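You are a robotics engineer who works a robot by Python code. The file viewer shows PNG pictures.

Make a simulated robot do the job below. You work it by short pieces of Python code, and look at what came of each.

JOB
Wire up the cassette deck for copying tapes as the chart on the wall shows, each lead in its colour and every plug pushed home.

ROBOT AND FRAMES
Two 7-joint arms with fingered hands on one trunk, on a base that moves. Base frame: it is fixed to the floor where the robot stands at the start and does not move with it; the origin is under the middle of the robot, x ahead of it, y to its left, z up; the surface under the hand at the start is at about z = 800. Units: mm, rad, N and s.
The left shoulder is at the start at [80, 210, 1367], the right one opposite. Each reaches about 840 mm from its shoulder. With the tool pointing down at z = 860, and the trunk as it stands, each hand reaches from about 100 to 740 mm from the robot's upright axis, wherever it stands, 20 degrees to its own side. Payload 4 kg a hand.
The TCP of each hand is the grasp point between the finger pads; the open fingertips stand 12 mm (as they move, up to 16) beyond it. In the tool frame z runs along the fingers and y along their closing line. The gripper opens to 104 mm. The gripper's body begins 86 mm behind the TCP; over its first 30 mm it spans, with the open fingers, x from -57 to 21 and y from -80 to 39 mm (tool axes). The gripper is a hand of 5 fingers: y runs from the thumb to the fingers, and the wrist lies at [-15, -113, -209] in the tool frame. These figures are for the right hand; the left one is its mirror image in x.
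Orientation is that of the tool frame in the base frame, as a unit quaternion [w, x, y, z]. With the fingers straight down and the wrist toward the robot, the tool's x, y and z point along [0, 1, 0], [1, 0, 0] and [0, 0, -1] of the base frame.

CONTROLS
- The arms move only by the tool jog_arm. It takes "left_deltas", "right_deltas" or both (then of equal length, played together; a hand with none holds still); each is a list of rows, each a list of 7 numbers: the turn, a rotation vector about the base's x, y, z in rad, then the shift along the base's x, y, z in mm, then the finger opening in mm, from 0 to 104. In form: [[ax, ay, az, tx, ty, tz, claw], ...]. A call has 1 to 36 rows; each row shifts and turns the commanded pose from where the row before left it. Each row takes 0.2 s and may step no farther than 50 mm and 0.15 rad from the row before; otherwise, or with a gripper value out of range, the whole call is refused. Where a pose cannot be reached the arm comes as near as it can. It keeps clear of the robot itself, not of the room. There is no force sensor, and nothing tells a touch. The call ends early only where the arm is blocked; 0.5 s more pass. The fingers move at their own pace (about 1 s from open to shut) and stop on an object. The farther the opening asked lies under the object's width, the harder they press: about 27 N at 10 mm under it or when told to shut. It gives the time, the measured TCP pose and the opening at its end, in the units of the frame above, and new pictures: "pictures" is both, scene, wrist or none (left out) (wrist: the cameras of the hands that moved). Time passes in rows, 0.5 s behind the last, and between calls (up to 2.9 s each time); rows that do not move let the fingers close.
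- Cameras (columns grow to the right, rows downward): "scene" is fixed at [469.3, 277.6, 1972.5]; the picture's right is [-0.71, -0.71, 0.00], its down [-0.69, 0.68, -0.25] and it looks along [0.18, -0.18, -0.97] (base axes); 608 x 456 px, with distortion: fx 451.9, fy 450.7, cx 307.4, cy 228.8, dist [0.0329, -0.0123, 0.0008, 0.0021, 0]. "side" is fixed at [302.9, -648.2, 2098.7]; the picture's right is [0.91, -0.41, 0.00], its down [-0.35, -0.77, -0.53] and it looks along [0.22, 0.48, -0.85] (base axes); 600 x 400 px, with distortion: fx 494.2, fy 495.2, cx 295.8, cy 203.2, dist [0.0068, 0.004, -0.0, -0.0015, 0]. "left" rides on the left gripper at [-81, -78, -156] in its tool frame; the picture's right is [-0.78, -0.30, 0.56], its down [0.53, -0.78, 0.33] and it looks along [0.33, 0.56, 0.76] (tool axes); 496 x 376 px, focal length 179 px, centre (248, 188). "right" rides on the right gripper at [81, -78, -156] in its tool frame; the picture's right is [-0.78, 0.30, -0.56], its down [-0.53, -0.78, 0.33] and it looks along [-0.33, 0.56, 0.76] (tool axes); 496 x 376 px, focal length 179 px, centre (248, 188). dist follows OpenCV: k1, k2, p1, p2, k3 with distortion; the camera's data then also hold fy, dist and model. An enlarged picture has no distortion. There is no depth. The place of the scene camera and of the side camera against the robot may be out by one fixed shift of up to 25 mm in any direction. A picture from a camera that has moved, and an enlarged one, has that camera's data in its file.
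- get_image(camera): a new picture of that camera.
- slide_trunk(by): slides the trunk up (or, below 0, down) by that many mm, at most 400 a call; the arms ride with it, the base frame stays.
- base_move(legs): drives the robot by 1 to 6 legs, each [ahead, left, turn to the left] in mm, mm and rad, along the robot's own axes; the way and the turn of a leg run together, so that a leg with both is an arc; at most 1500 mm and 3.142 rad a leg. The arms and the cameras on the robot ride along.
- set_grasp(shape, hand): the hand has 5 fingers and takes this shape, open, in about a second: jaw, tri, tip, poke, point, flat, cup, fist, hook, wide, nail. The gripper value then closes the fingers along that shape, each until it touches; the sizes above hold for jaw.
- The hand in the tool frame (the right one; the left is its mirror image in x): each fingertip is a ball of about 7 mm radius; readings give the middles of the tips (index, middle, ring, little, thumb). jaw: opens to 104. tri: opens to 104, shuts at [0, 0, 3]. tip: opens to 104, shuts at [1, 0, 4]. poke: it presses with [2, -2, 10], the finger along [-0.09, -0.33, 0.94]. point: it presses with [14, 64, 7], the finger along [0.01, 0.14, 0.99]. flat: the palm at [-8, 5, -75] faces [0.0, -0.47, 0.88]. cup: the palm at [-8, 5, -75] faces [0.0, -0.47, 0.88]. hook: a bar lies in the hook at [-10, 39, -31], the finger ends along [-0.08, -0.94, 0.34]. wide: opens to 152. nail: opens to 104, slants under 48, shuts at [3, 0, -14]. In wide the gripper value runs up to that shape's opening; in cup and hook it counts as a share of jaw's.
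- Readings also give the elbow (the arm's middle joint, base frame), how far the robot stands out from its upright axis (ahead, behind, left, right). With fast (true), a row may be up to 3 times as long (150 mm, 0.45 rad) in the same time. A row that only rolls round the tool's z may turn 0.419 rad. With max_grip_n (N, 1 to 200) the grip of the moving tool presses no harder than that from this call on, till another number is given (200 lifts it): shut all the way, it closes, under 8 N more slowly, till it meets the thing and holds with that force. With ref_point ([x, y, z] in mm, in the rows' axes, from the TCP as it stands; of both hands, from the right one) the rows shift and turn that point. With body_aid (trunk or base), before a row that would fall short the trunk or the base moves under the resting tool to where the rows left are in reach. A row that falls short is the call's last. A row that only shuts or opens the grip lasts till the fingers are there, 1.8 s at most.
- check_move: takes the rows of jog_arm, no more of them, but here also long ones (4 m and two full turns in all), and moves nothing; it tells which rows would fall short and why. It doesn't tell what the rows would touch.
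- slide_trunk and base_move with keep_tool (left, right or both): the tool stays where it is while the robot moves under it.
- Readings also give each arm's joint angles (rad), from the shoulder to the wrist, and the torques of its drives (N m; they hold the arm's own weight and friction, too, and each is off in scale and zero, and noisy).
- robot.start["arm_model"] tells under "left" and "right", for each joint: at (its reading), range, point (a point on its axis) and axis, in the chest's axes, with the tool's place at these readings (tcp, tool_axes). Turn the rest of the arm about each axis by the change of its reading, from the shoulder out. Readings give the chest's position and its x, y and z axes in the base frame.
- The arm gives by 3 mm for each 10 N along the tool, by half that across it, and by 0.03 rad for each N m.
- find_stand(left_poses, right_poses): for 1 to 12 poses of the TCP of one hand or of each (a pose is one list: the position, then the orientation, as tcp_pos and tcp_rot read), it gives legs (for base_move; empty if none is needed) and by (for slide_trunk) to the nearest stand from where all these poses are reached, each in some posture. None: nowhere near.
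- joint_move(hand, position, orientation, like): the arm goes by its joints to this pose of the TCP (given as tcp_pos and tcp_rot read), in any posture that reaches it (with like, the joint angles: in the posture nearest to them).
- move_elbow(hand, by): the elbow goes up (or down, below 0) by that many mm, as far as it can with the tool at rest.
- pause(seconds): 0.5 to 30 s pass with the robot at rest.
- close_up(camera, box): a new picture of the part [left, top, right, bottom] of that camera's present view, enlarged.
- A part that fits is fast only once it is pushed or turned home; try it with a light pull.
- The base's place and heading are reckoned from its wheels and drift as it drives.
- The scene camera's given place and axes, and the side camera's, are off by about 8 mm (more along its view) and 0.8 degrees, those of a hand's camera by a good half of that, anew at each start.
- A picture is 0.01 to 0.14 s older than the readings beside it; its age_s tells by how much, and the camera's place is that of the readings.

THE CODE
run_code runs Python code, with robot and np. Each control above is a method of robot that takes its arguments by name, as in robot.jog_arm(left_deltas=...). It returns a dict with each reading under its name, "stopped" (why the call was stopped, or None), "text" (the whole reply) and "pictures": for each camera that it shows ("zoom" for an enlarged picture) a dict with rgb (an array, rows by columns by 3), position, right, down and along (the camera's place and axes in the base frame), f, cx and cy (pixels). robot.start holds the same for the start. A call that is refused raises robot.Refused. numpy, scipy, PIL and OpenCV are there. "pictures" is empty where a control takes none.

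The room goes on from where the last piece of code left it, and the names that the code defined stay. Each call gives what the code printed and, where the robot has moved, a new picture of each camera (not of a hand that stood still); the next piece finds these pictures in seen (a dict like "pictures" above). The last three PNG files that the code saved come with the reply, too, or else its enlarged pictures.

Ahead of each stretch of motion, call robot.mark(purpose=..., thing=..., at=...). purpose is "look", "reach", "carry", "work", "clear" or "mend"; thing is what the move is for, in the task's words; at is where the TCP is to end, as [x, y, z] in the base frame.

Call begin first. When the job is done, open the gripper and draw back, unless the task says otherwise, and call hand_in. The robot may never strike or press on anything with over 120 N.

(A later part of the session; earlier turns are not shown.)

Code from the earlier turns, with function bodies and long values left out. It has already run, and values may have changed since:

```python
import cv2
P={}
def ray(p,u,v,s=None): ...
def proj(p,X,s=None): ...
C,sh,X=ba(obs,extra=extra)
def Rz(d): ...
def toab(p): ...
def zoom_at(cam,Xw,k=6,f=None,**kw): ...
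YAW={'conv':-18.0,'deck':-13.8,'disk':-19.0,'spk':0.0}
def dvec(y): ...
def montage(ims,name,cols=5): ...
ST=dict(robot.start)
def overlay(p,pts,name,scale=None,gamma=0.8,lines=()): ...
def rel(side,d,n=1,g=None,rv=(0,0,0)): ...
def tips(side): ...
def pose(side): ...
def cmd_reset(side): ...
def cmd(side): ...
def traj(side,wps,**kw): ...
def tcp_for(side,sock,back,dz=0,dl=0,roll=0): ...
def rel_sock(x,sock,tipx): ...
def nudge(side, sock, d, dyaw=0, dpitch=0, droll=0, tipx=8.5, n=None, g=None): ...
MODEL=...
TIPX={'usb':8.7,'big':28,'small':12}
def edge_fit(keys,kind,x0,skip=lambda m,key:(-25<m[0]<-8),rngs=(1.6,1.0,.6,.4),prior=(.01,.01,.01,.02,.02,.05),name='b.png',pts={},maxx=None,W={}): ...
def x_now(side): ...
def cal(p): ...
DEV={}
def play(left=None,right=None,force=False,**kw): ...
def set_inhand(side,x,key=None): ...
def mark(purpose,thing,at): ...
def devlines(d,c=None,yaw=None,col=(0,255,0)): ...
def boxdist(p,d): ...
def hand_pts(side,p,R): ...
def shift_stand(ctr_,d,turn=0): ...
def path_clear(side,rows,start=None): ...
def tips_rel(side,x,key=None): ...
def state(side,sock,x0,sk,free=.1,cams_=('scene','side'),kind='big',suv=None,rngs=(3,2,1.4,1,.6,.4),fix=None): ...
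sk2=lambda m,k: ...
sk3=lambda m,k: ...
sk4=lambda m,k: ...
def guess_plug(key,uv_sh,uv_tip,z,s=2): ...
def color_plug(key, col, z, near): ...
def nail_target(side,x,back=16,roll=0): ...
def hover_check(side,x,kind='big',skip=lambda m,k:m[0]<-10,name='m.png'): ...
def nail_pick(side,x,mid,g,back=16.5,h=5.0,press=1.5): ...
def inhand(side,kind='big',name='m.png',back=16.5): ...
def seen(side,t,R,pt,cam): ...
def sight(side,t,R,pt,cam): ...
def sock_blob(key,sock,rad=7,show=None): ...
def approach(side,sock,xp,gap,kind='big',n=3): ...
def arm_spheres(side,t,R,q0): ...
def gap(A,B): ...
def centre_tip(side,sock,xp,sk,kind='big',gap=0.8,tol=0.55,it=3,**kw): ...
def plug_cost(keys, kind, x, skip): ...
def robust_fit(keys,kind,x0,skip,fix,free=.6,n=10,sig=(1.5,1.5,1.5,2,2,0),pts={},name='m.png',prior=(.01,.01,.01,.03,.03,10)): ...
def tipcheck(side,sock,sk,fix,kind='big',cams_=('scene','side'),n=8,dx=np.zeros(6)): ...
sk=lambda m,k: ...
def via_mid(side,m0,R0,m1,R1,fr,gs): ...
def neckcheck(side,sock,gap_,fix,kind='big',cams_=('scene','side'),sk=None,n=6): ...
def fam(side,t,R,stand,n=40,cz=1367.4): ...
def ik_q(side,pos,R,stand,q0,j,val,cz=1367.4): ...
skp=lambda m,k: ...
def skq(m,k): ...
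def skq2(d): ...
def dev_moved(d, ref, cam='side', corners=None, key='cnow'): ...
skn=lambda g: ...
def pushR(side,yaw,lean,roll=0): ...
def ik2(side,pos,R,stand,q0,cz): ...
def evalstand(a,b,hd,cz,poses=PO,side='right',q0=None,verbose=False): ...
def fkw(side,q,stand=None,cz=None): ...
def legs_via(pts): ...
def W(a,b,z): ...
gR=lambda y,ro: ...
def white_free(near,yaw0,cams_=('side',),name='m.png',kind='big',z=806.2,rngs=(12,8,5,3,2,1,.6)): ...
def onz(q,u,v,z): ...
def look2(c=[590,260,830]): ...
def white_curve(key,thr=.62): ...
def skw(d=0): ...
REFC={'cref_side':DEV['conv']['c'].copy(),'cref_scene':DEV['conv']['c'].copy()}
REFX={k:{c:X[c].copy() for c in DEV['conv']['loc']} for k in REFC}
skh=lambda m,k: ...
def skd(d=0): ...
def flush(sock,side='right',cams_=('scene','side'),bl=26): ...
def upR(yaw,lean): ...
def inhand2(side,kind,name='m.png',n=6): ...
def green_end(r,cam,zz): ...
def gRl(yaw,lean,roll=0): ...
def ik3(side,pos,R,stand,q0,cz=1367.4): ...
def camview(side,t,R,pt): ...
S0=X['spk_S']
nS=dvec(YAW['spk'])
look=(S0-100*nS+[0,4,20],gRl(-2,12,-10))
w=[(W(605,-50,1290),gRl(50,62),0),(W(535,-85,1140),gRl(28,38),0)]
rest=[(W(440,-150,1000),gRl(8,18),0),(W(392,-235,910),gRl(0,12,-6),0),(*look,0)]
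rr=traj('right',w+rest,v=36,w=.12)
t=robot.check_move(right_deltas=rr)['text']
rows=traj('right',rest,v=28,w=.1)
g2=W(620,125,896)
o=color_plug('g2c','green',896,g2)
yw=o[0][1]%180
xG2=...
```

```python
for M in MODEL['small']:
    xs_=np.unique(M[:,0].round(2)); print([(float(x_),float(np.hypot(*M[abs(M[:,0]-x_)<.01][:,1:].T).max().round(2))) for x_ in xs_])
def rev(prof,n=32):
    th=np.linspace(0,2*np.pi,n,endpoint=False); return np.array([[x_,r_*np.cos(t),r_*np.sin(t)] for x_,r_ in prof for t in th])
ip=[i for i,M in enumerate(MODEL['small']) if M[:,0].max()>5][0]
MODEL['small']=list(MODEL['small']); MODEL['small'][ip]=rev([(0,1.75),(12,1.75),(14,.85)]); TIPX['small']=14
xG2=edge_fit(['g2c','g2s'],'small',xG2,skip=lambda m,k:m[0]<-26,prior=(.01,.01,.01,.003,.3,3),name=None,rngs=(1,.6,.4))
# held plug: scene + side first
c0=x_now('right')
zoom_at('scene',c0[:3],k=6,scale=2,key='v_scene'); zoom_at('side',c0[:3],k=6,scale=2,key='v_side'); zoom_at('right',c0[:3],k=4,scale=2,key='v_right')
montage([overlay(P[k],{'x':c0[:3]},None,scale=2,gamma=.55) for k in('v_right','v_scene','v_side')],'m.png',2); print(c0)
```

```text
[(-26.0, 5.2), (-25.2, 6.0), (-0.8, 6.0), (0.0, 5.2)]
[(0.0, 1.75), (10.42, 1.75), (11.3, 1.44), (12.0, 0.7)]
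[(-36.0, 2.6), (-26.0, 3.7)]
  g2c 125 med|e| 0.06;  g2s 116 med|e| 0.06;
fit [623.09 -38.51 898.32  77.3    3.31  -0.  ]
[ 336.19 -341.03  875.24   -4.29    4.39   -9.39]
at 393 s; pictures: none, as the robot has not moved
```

View /workdir/runs/start0/m.png

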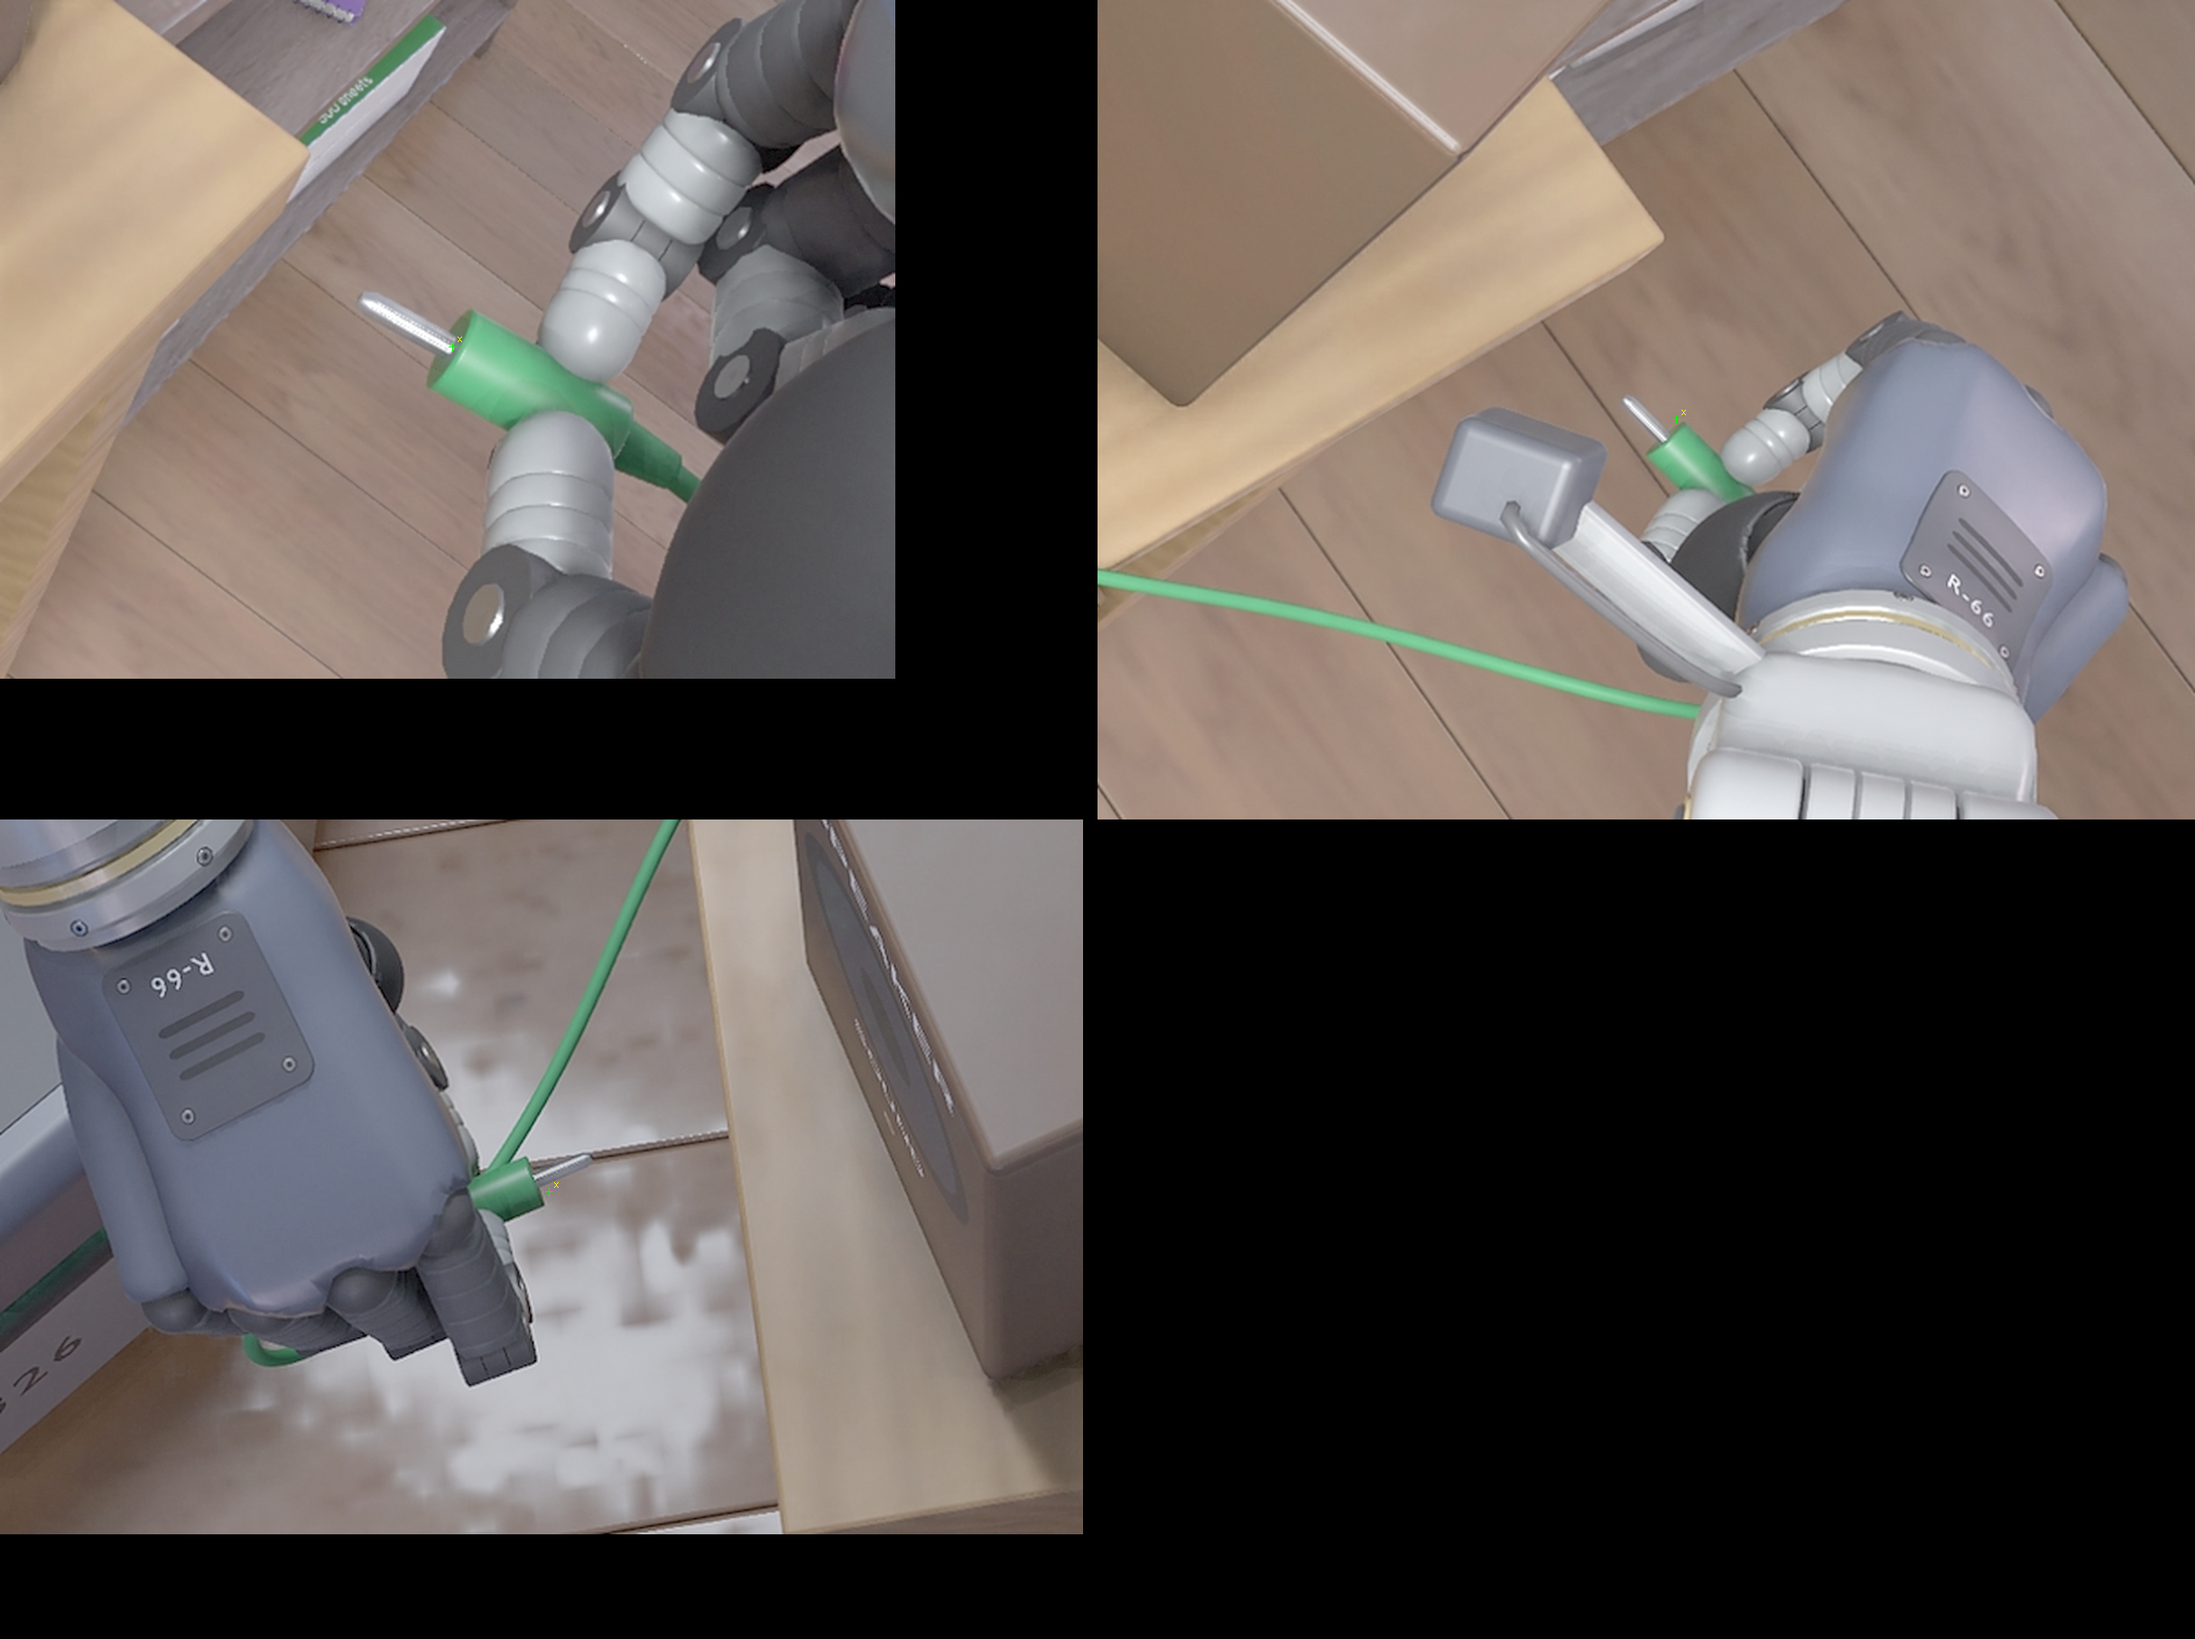

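```python
def tri(qa,ua,qb,ub):
    a,d=ray(qa,*ua,1); b,e=ray(qb,*ub,1); s=np.linalg.lstsq(np.c_[d,-e],b-a,rcond=None)[0]; p1,p2=a+s[0]*d,b+s[1]*e; return (p1+p2)/2,np.linalg.norm(p1-p2)
p,ms=tri(cal(P['v_scene']),(315,243.5),cal(P['v_side']),(296.7,200.5)); print(p,ms,p-c0[:3])
def sks(d=0,sc=-9,sd=-9):
    def f(m,k):
        if d>0 and m[0]>14-d-2: return True
        if k=='v_right': return m[0]<-35 or -25<m[0]<-11
        if k=='v_scene': return m[0]<sc
        return m[0]<sd
    return f
x=robust_fit(['v_right','v_scene','v_side'],'small',np.r_[p,-1,2,-10],sks(),p-c0[:3],free=.15,n=8,sig=(.8,.8,.8,3,3,0))
tips_rel('right',x,'v_right')
```

```text
[ 334.32 -336.9   872.22] 0.24752344761182574 [-1.87  4.12 -3.02]
edge strength [16.84 18.83 16.03]
v_right fix [-1.8   6.46  0.89]
  v_right 143 med|e| 0.03;  v_scene 111 med|e| 0.09;  v_side 110 med|e| 0.09;
fit [ 334.17 -336.75  872.51   -3.79    2.76  -10.  ]
index [-16.35  -8.49   4.58] thumb [-17.92  12.55   2.65] mid [-17.14   2.03   3.62]
at 393 s; pictures: m.png
```

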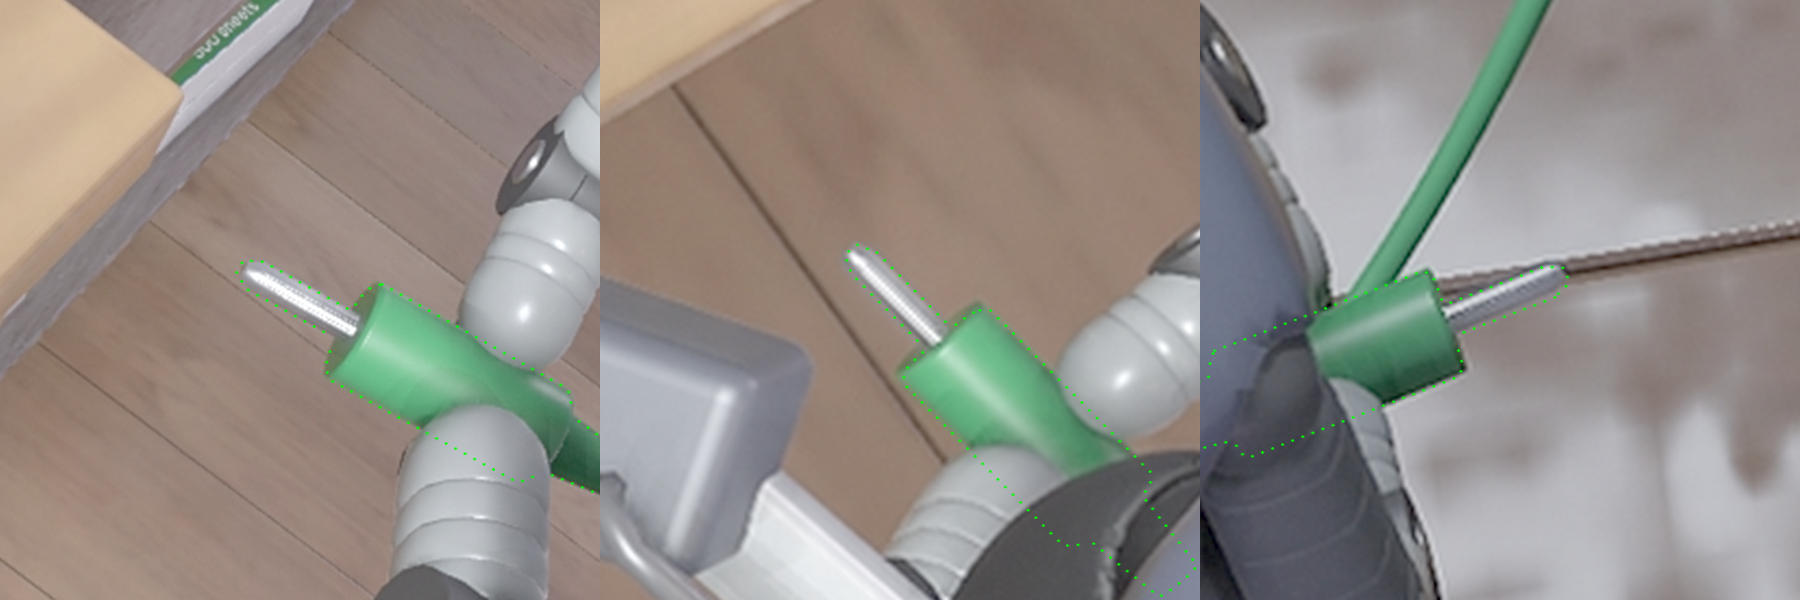

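```python
fx=P['v_right']['fix'].copy(); set_inhand('right',x,'v_right')
shift_stand(pose('right')[0],[fx[0],fx[1],0],0); cmd_reset('right'); cmd_reset('left'); fx0=np.array([0,0,fx[2]])
zoom_at('right',S0+[0,-3,0],k=6,key='sp1'); P['sp1']['fix']=fx0.copy(); zoom_at('side',S0,k=6,key='sp2')
ims=[]
for k,s in(('sp1',4),('sp2',8)):
    q=cal(P[k]); im=overlay(P[k],{},None,scale=s,gamma=.5); c=proj(q,S0,s).astype(int); im=im[c[1]-250:c[1]+250,c[0]-250:c[0]+250].astype(float)
    lo,hi=np.percentile(im,[2,99.5]); im=np.clip((im-lo)/(hi-lo)*255,0,255).astype(np.uint8); cv2.drawMarker(im,(250,250),(0,255,0),0,10,1); ims.append(im); print(k,c/s,q['f']/((S0-q['position'])@q['along']))
montage(ims,'m.png',2)
```

```text
sp1 [241.25 208.5 ] 5.681677509735019
sp2 [304.25 203.  ] 2.324858917672336
at 393 s; pictures: m.png
```

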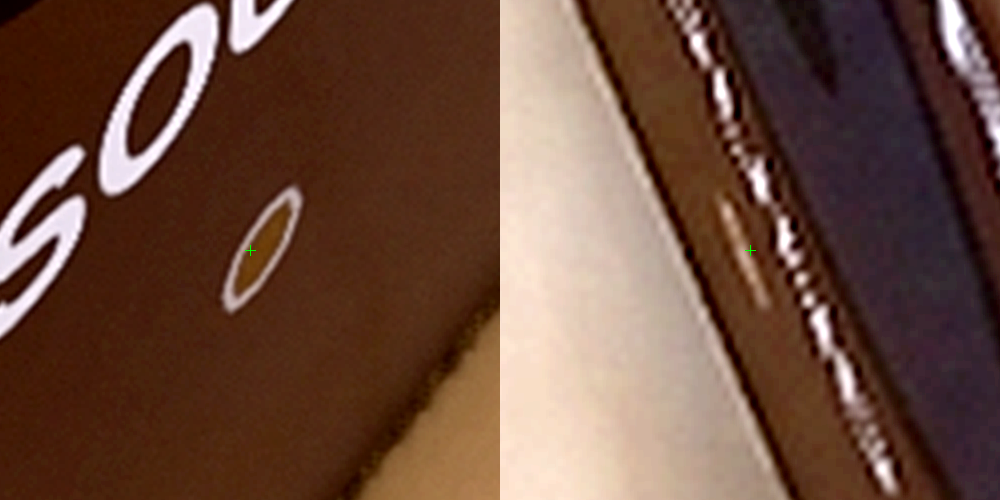

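```python
def px(k,c,s,uv): return (np.array(c)*s+np.array(uv)-250+.5)/s-.5
p,ms=tri(cal(P['sp1']),px('sp1',(241.25,208.5),4,(262,249)),cal(P['sp2']),px('sp2',(304.25,203),8,(245,252.5))); print(p,ms,S0)
X['spk_S']=p.copy(); X['spk_S'][2]=.5*(p[2]+840.8); S0=X['spk_S']; YS=YAW['spk']; lS=np.array([-nS[1],nS[0],0])
for ro in(-10,-14,-18):
  for gp in(5,-14):
    t1,R1=tcp_for('right','spk_S',14+gp,roll=ro); H=hand_pts('right',t1,R1); c_=t1+R1@[81,-78,-156]
    print(ro,gp,'lean %.0f'%np.degrees(np.arcsin(R1[:,2]@nS)),[round(boxdist(h,'spk')-r) for h,r in H],'cam',(Rz(-YS)@(c_-S0)).round())
```

```text
[ 417.46 -349.98  841.15] 0.07289844447636157 [ 417.85 -349.9   840.8 ]
-10 5 lean 9 [33, 32, 34, 33, 29, 32, 61, 80, 76, 37, 51, 22, 51] cam [ 14. 104. 141.]
-10 -14 lean 9 [14, 13, 15, 14, 10, 13, 42, 61, 57, 18, 34, 22, 44] cam [ 33. 104. 141.]
-14 5 lean 9 [33, 32, 34, 33, 29, 32, 61, 80, 76, 37, 54, 32, 60] cam [ 14. 114. 133.]
-14 -14 lean 9 [14, 13, 15, 14, 10, 13, 42, 61, 57, 18, 38, 32, 54] cam [ 33. 114. 133.]
-18 5 lean 9 [33, 32, 34, 34, 29, 32, 61, 80, 76, 37, 58, 41, 68] cam [ 14. 123. 125.]
-18 -14 lean 9 [14, 13, 15, 15, 10, 13, 42, 61, 57, 18, 43, 41, 63] cam [ 33. 123. 125.]
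at 393 s; pictures: none, as the robot has not moved
```

```python
t1,R1=tcp_for('right','spk_S',19,roll=-12); t1=t1-fx0
rows=traj('right',[(t1-22*nS+[0,0,3],R1,0),(t1,R1,0)],v=18,w=.08); r=play(right=rows,blend=0)
def tipS(sock,sk,fix,n=6,dx=np.zeros(6),free=.6,cams_=('scene','side')):
    side='right'; n_=dvec(YAW[sock.split('_')[0]]); c_=X[sock]-14*n_; key='v_right'
    zoom_at(side,c_-6*n_,k=5,key=key)
    for cam in cams_: zoom_at(cam,c_,k=6,key='v_'+cam)
    x0=x_now(side)+dx; x0[:3]+=fix
    x=robust_fit([key]+['v_'+c for c in cams_],'small',x0,sk,fix,pts={'S':X[sock]},n=n,free=free,sig=(1,1,1,2,2,0)); e=rel_sock(x,sock,14); tips_rel(side,x,key); set_inhand(side,x,key)
    print('lag',Rz(-YAW[sock.split('_')[0]])@(cmd(side)[0]-pose(side)[0]),'w',ST['right_gripper_width']); return x,e
x,e=tipS('spk_S',sks(),fx0)
```

```text
right at [ 380.43 -354.51  829.97] err [ 0.11 -0.84  0.34] [-2. -7. -3.] w 5.5 q [ 1.47 -0.3  -0.11  1.54 -0.6  -0.46  0.94]
edge strength [13.34 17.91 18.02]
v_right fix [-0.74 -0.01  0.33]
  v_right 114 med|e| 0.06;  v_scene 109 med|e| 0.09;  v_side 104 med|e| 0.08;
fit [ 398.54 -350.97  840.98   -0.06    0.3   -12.08]
tip vs socket (along,left,up) [-4.93 -1.    0.07] yaw err -0.2 pitch 0.3 roll -12.1
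index [-16.54  -8.79   4.32] thumb [-18.1   12.17   1.64] mid [-17.32   1.69   2.98]
lag [-0.69  1.38  0.1 ] w 5.5
at 395 s; pictures: scene, right, side, m.png
```

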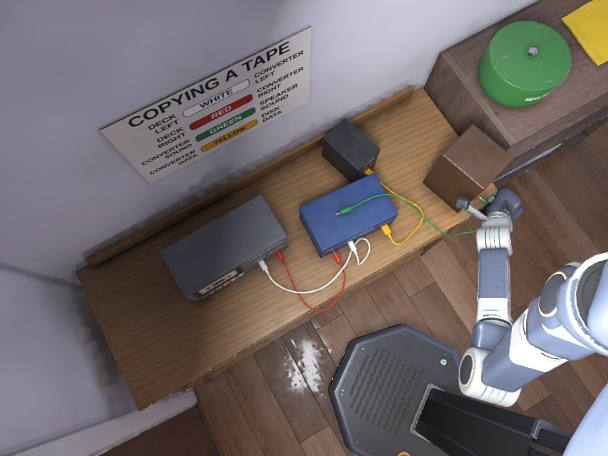

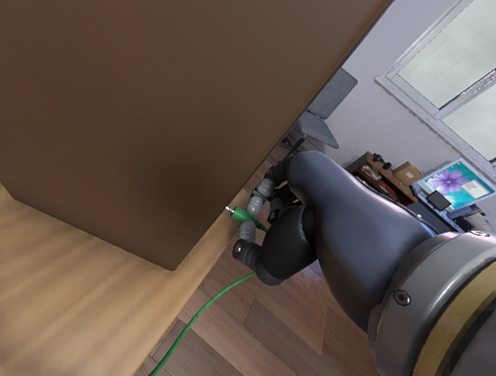

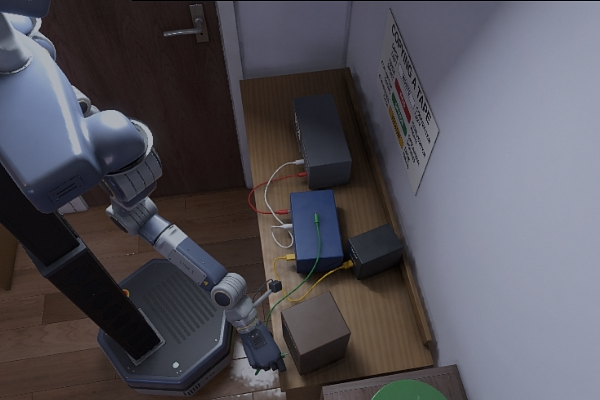

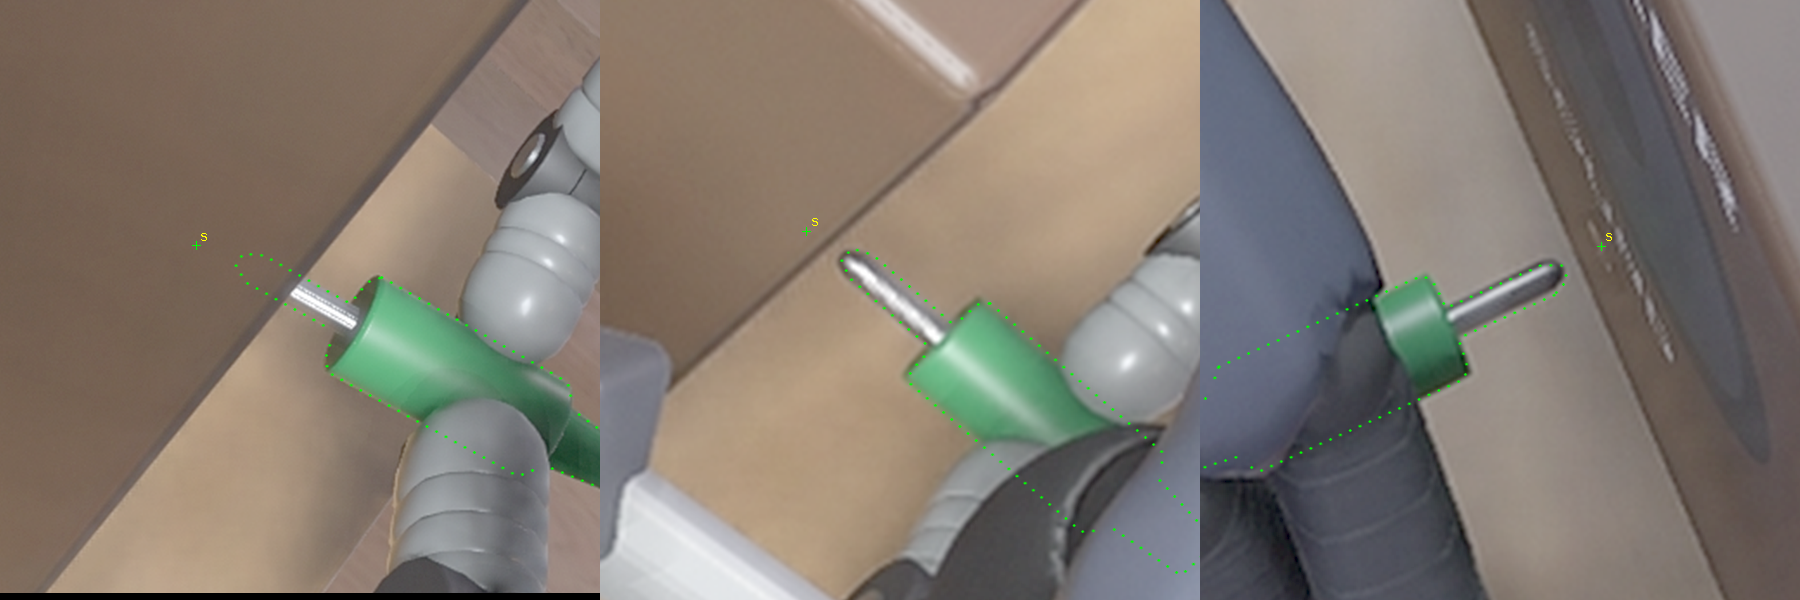

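```python
play(right=nudge('right','spk_S',[3.3,1.0,0],tipx=14,n=2),blend=0)
def skS(gap):
    def f(m,k):
        lim=14+gap   # distance of the shoulder from the face
        if k=='v_right': return m[0]<-35 or -25<m[0]<-11 or m[0]>lim-13
        if k=='v_scene': return m[0]<-9 or m[0]>lim-6
        return m[0]<-6 or m[0]>lim-2
    return f
x,e=tipS('spk_S',skS(1.6),P['v_right']['fix'].copy())
```

```text
right at [ 383.01 -353.2   830.79] err [-0.61 -0.54  1.16] [-1. -8. -3.] w 5.5 q [ 1.47 -0.3  -0.12  1.54 -0.61 -0.46  0.95]
edge strength [17.59 18.13 18.77]
v_right fix [-0.33 -1.36  0.26]
  v_right 94 med|e| 0.03;  v_scene 86 med|e| 0.08;  v_side 90 med|e| 0.08;
fit [ 401.19 -350.27  841.54   -0.45   -0.17  -12.  ]
tip vs socket (along,left,up) [-2.27 -0.39  0.52] yaw err -0.5 pitch -0.2 roll -12.0
index [-16.6   -9.13   4.01] thumb [-18.27  11.81   1.34] mid [-17.44   1.34   2.67]
lag [ 0.45  0.55 -0.36] w 5.5
at 397 s; pictures: scene, side, m.png
```

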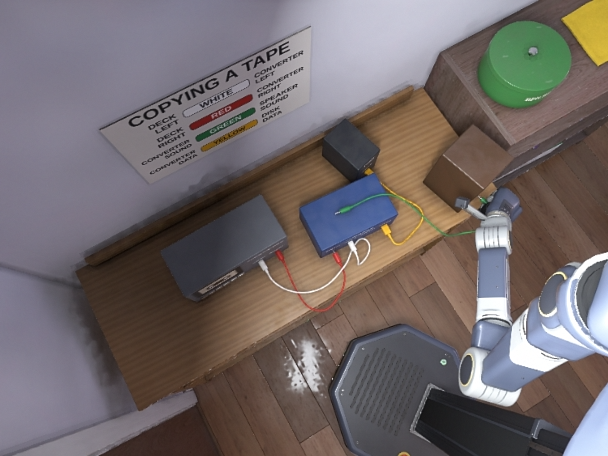

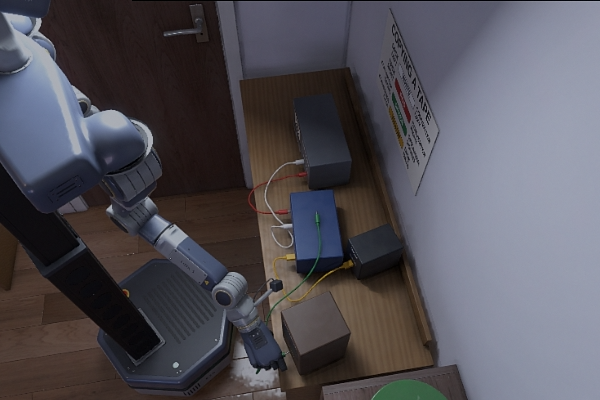

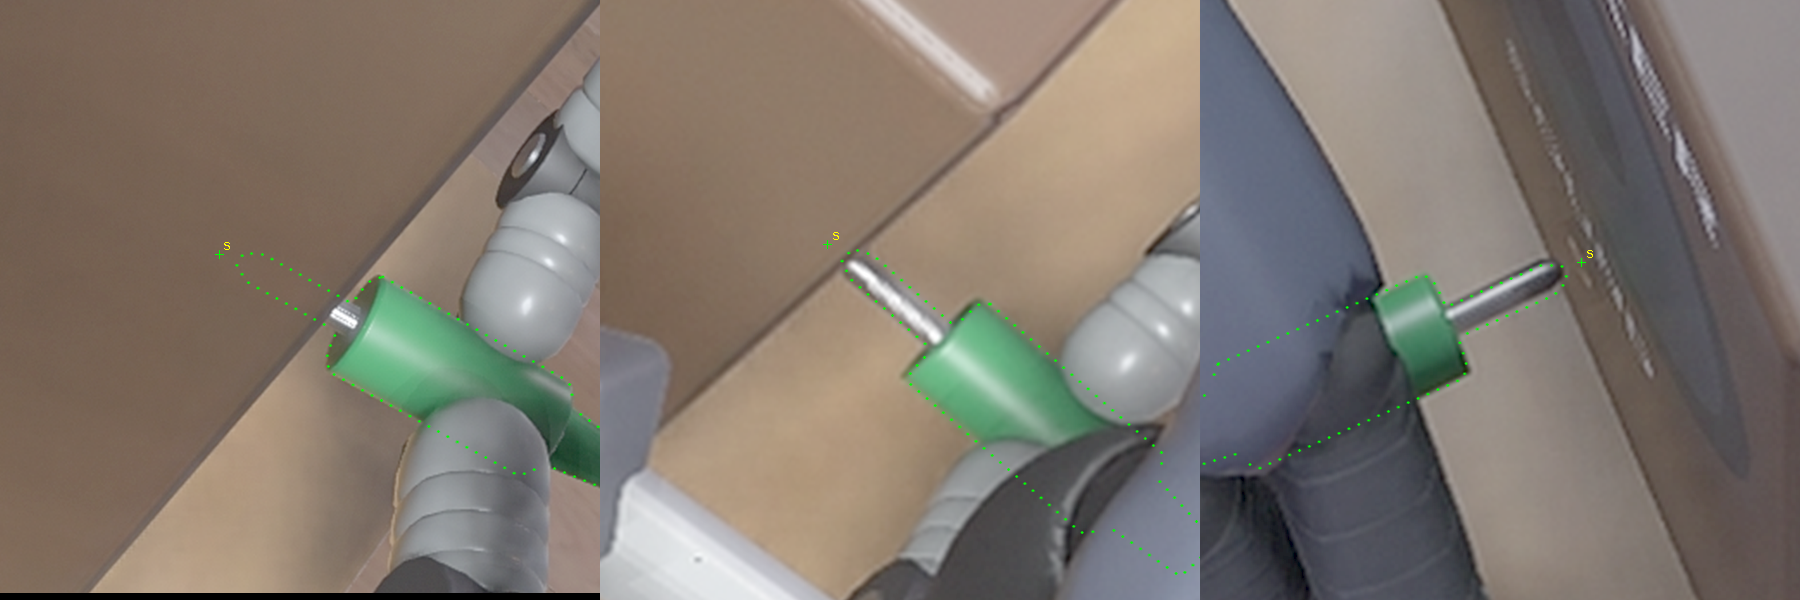

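```python
zoom_at('side',DEV['spk']['c'],k=3,key='sref_side'); REFC['sref_side']=DEV['spk']['c'].copy()
cS=DEV['spk']['c']
for nm,(u,v) in dict(spk_tFL=(-1,1),spk_tFR=(-1,-1),spk_tBL=(1,1),spk_tBR=(1,-1)).items():
    DEV['spk']['loc'][nm]=np.array([u*63,v*55.8,990.5]); X[nm]=np.r_[cS[:2],0]+Rz(YS)@DEV['spk']['loc'][nm]
REFX['sref_side']={c:X[c].copy() for c in DEV['spk']['loc']}
mark('work','green plug into speaker SOUND',cmd('right')[0]+16*nS)
play(right=nudge('right','spk_S',[1.3,.35,-.4],tipx=14,n=1)+rel('right',4.7*nS,2),blend=0)
x,e=tipS('spk_S',skS(-3.5),P['v_right']['fix'].copy())
```

```text
right at [ 388.27 -354.71  828.47] err [-1.33 -2.42 -0.76] [-2. -8. -3.] w 5.5 q [ 1.48 -0.29 -0.14  1.52 -0.64 -0.47  0.98]
edge strength [11.2  18.62 19.76]
v_right fix [-0.21 -0.24  0.12]
  v_right 42 med|e| 0.03;  v_scene 68 med|e| 0.07;  v_side 69 med|e| 0.08;
fit [ 406.38 -350.35  840.1    -0.15   -0.98  -12.14]
tip vs socket (along,left,up) [ 2.91 -0.41 -1.12] yaw err -0.2 pitch -1.0 roll -12.1
index [-16.82 -10.07   2.82] thumb [-18.36  10.88   0.08] mid [-17.59   0.41   1.45]
lag [1.52 3.17 1.5 ] w 5.5
at 398 s; pictures: scene, right, side, m.png
```

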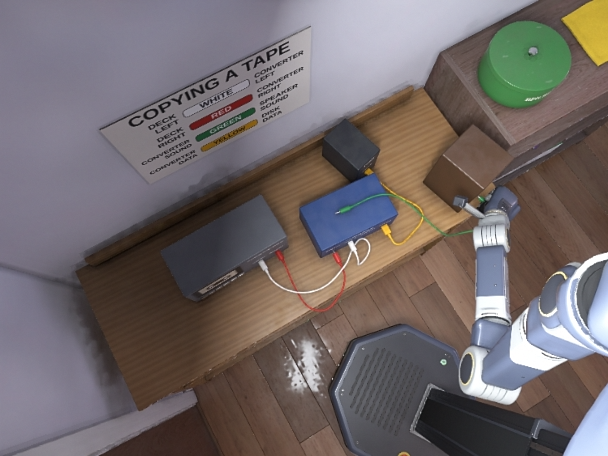

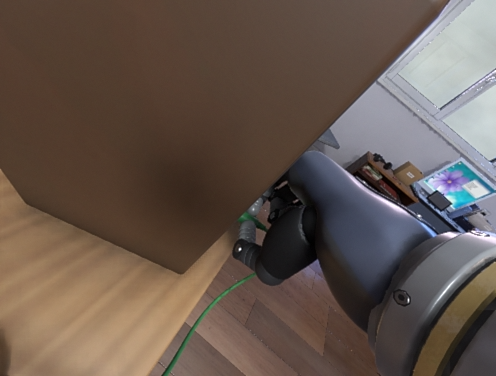

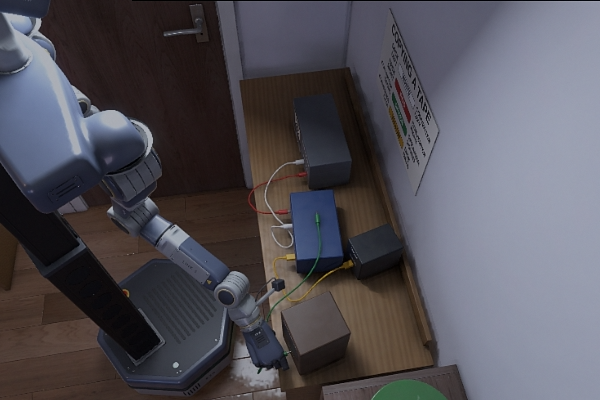

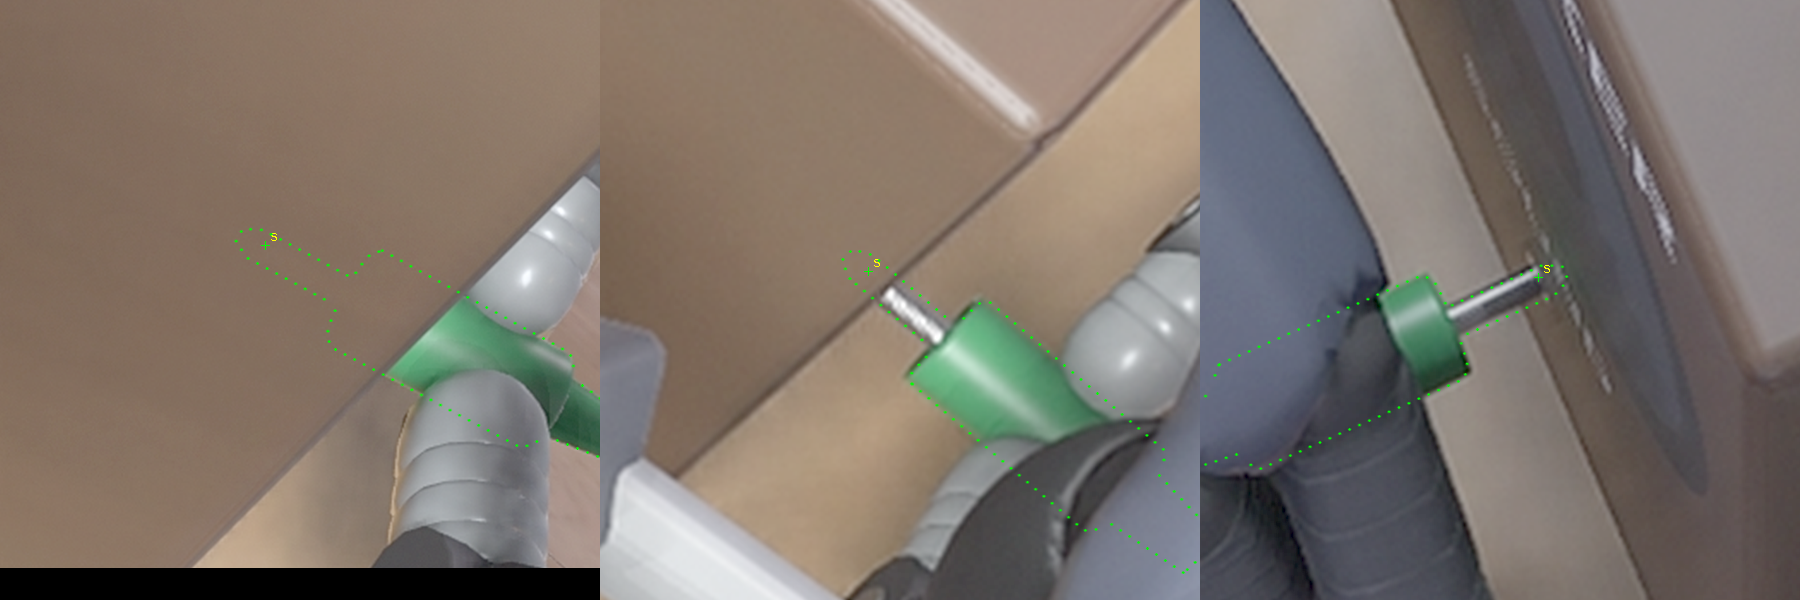

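```python
play(right=rel('right',2.5*nS,1),blend=0)
play(right=rel('right',[0,0,0],1)+rel('right',9*nS,3),max_grip_n=22,blend=0)
dev_moved('spk','sref_side','side',['spk_tFR','spk_tBL','spk_tBR']);
flush('spk_S')
```

```text
right at [ 389.62 -352.7   828.66] err [-2.5  -0.42 -0.57] [-1. -7. -3.] w 5.5 q [ 1.48 -0.29 -0.15  1.52 -0.65 -0.47  0.99]
right at [ 395.92 -352.53  828.75] err [-5.2  -0.29 -0.48] [-1. -7. -4.] w 3.7 q [ 1.49 -0.28 -0.18  1.51 -0.68 -0.49  1.03]
moved {'spk_tFR': (array([0., 0.]), 1.0), 'spk_tBL': (array([0., 0.]), 1.0), 'spk_tBR': (array([0., 0.]), 1.0)}
lag [4.54 0.87 0.73]
at 400 s; pictures: scene, right, side, m.png
```

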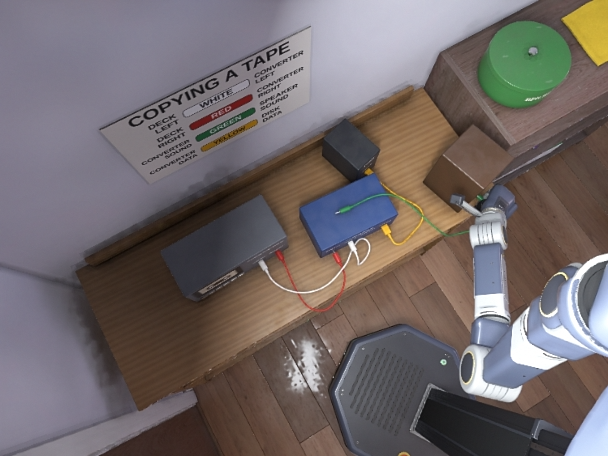

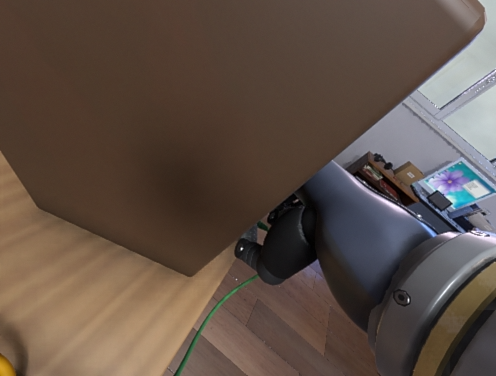

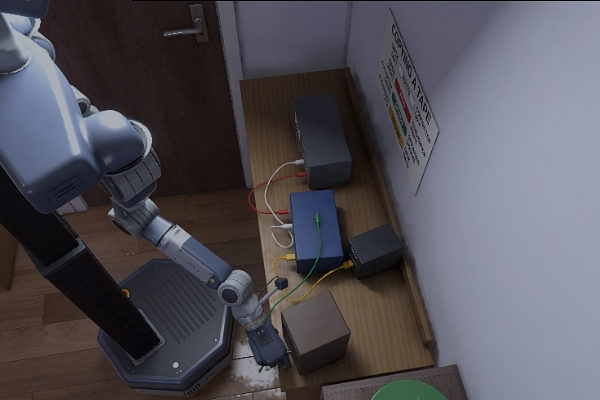

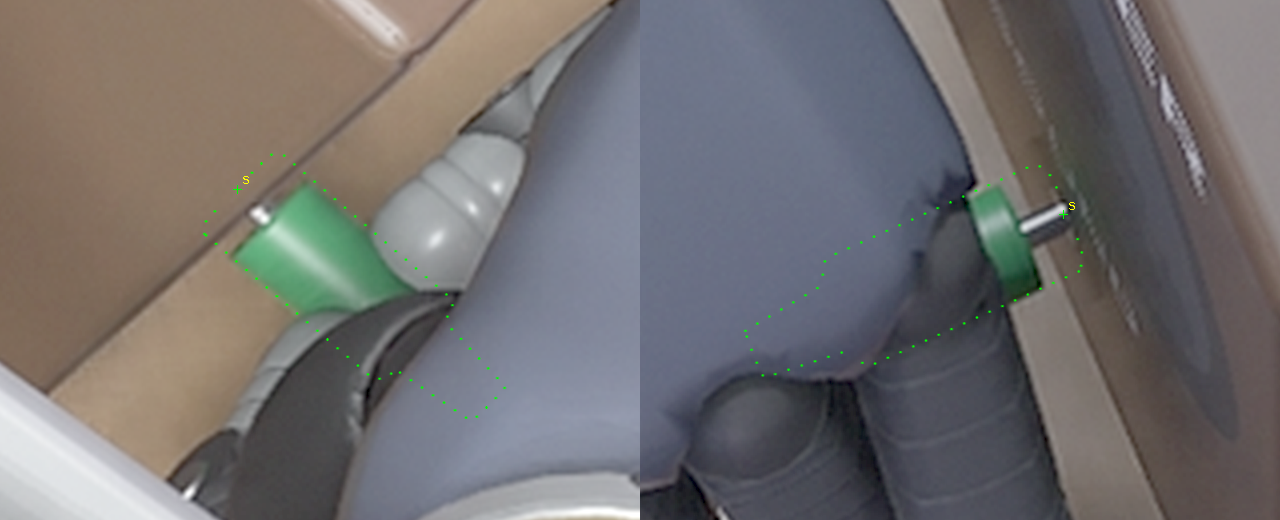

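```python
play(right=rel('right',5.5*nS,2),blend=0)
dev_moved('spk','sref_side','side',['spk_tFR','spk_tBL','spk_tBR']);
flush('spk_S')
```

```text
right at [ 399.45 -353.57  828.75] err [-7.17 -1.35 -0.48] [ 2. -5. -7.] w 3.7 q [ 1.49 -0.27 -0.19  1.51 -0.69 -0.51  1.05]
moved {'spk_tFR': (array([0., 0.]), 1.0), 'spk_tBL': (array([0., 0.]), 1.0), 'spk_tBR': (array([0., 0.]), 1.0)}
lag [6.98 2.42 1.23]
at 401 s; pictures: scene, side, m.png
```

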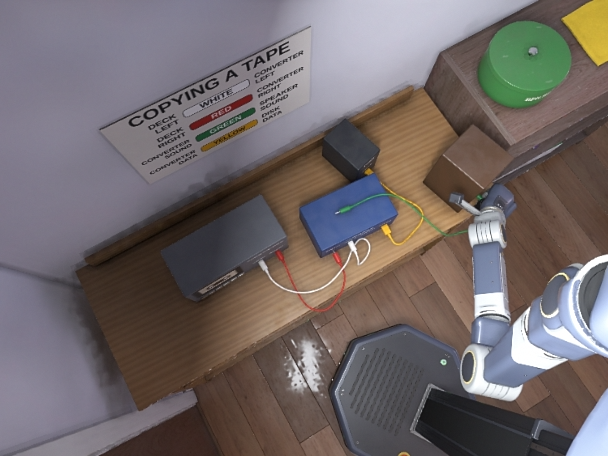

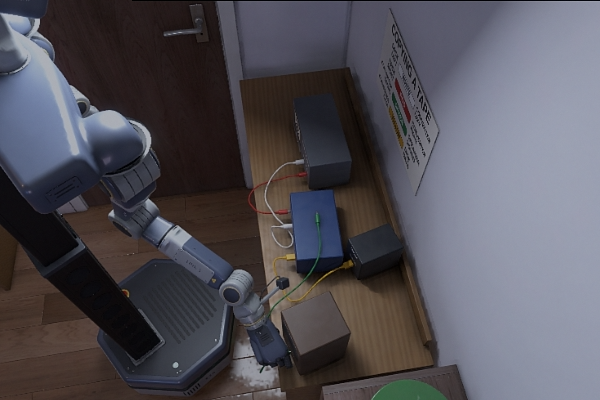

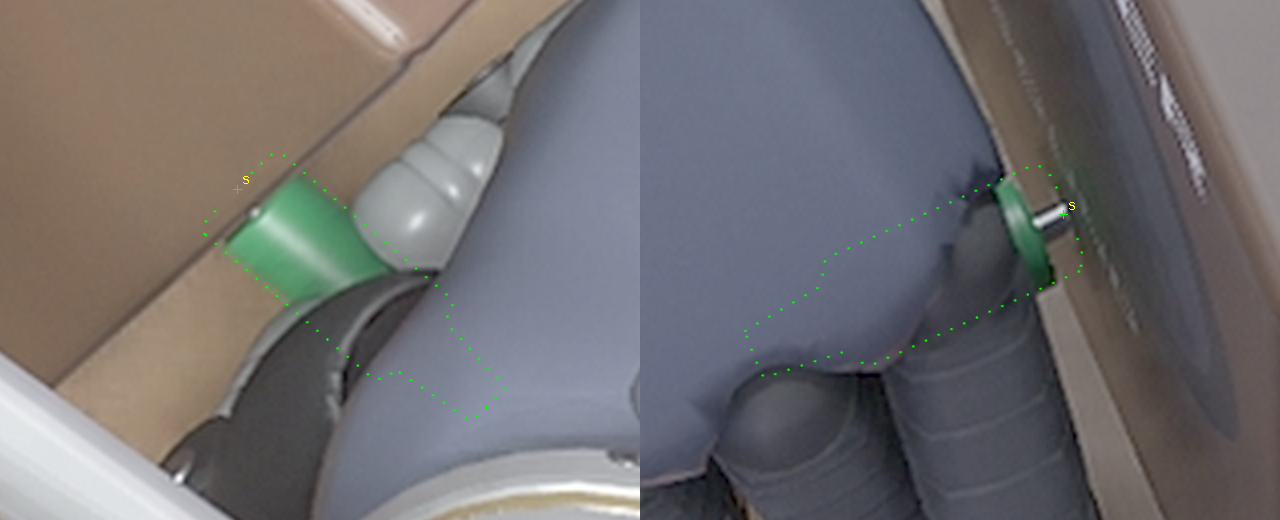

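```python
fx=np.array([-.4,-.4,.2]); xs=np.r_[S0-3.2*nS+[0,0,-.5],YS,0,0]
T_=tips('right'); mid=Rz(-YS)@((T_[0]+T_[4])/2+fx-xs[:3]); print(mid)
lag=Rz(-YS)@(cmd('right')[0]-pose('right')[0])-np.array([0,1.0,0.])
d=Rz(YS)@(np.array([-35,0,.3])-mid); print(Rz(-YS)@d,lag)
rows=rel('right',-Rz(YS)@lag,1,g=18)+rel('right',[0,0,0],1,g=18)+rel('right',d,3,g=18)
play(right=rows,blend=0)
x=neckcheck('right','spk_S',3.2,fx.copy(),kind='small',cams_=('side','scene'),sk=lambda m,k:m[0]>1 or (k=='v_right' and (m[0]>-16 or m[0]<-35)) or (k=='v_side' and m[0]<-18) or (k=='v_scene' and (m[0]<-22 or m[0]>-2)))
```

```text
[-15.39  -0.88   1.5 ]
[-19.61   0.88  -1.2 ] [6.98 1.42 1.23]
right at [ 379.12 -354.57  827.22] err [-0.91 -1.71  0.43] [ 0. -6.  3.] w 19.9 q [ 1.5  -0.3  -0.12  1.53 -0.58 -0.44  0.9 ]
edge strength [20. 20. 20.]
v_right fix [0.95 0.43 0.39]
  v_right 74 med|e| 0.05;  v_side 87 med|e| 0.03;  v_scene 82 med|e| 0.06;
fit [ 414.76 -349.93  840.13    1.      1.57   -0.  ]
tip vs socket (along,left,up) [-2.71  0.06 -0.85] yaw err 0.9 pitch 1.6 roll -0.0
index [-32.89 -18.52   5.65] thumb [-36.34  15.33  -1.08] mid [-34.62  -1.6    2.29]
lag [0.84 2.81 0.05] w 19.9
at 403 s; pictures: scene, right, side, m.png
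```

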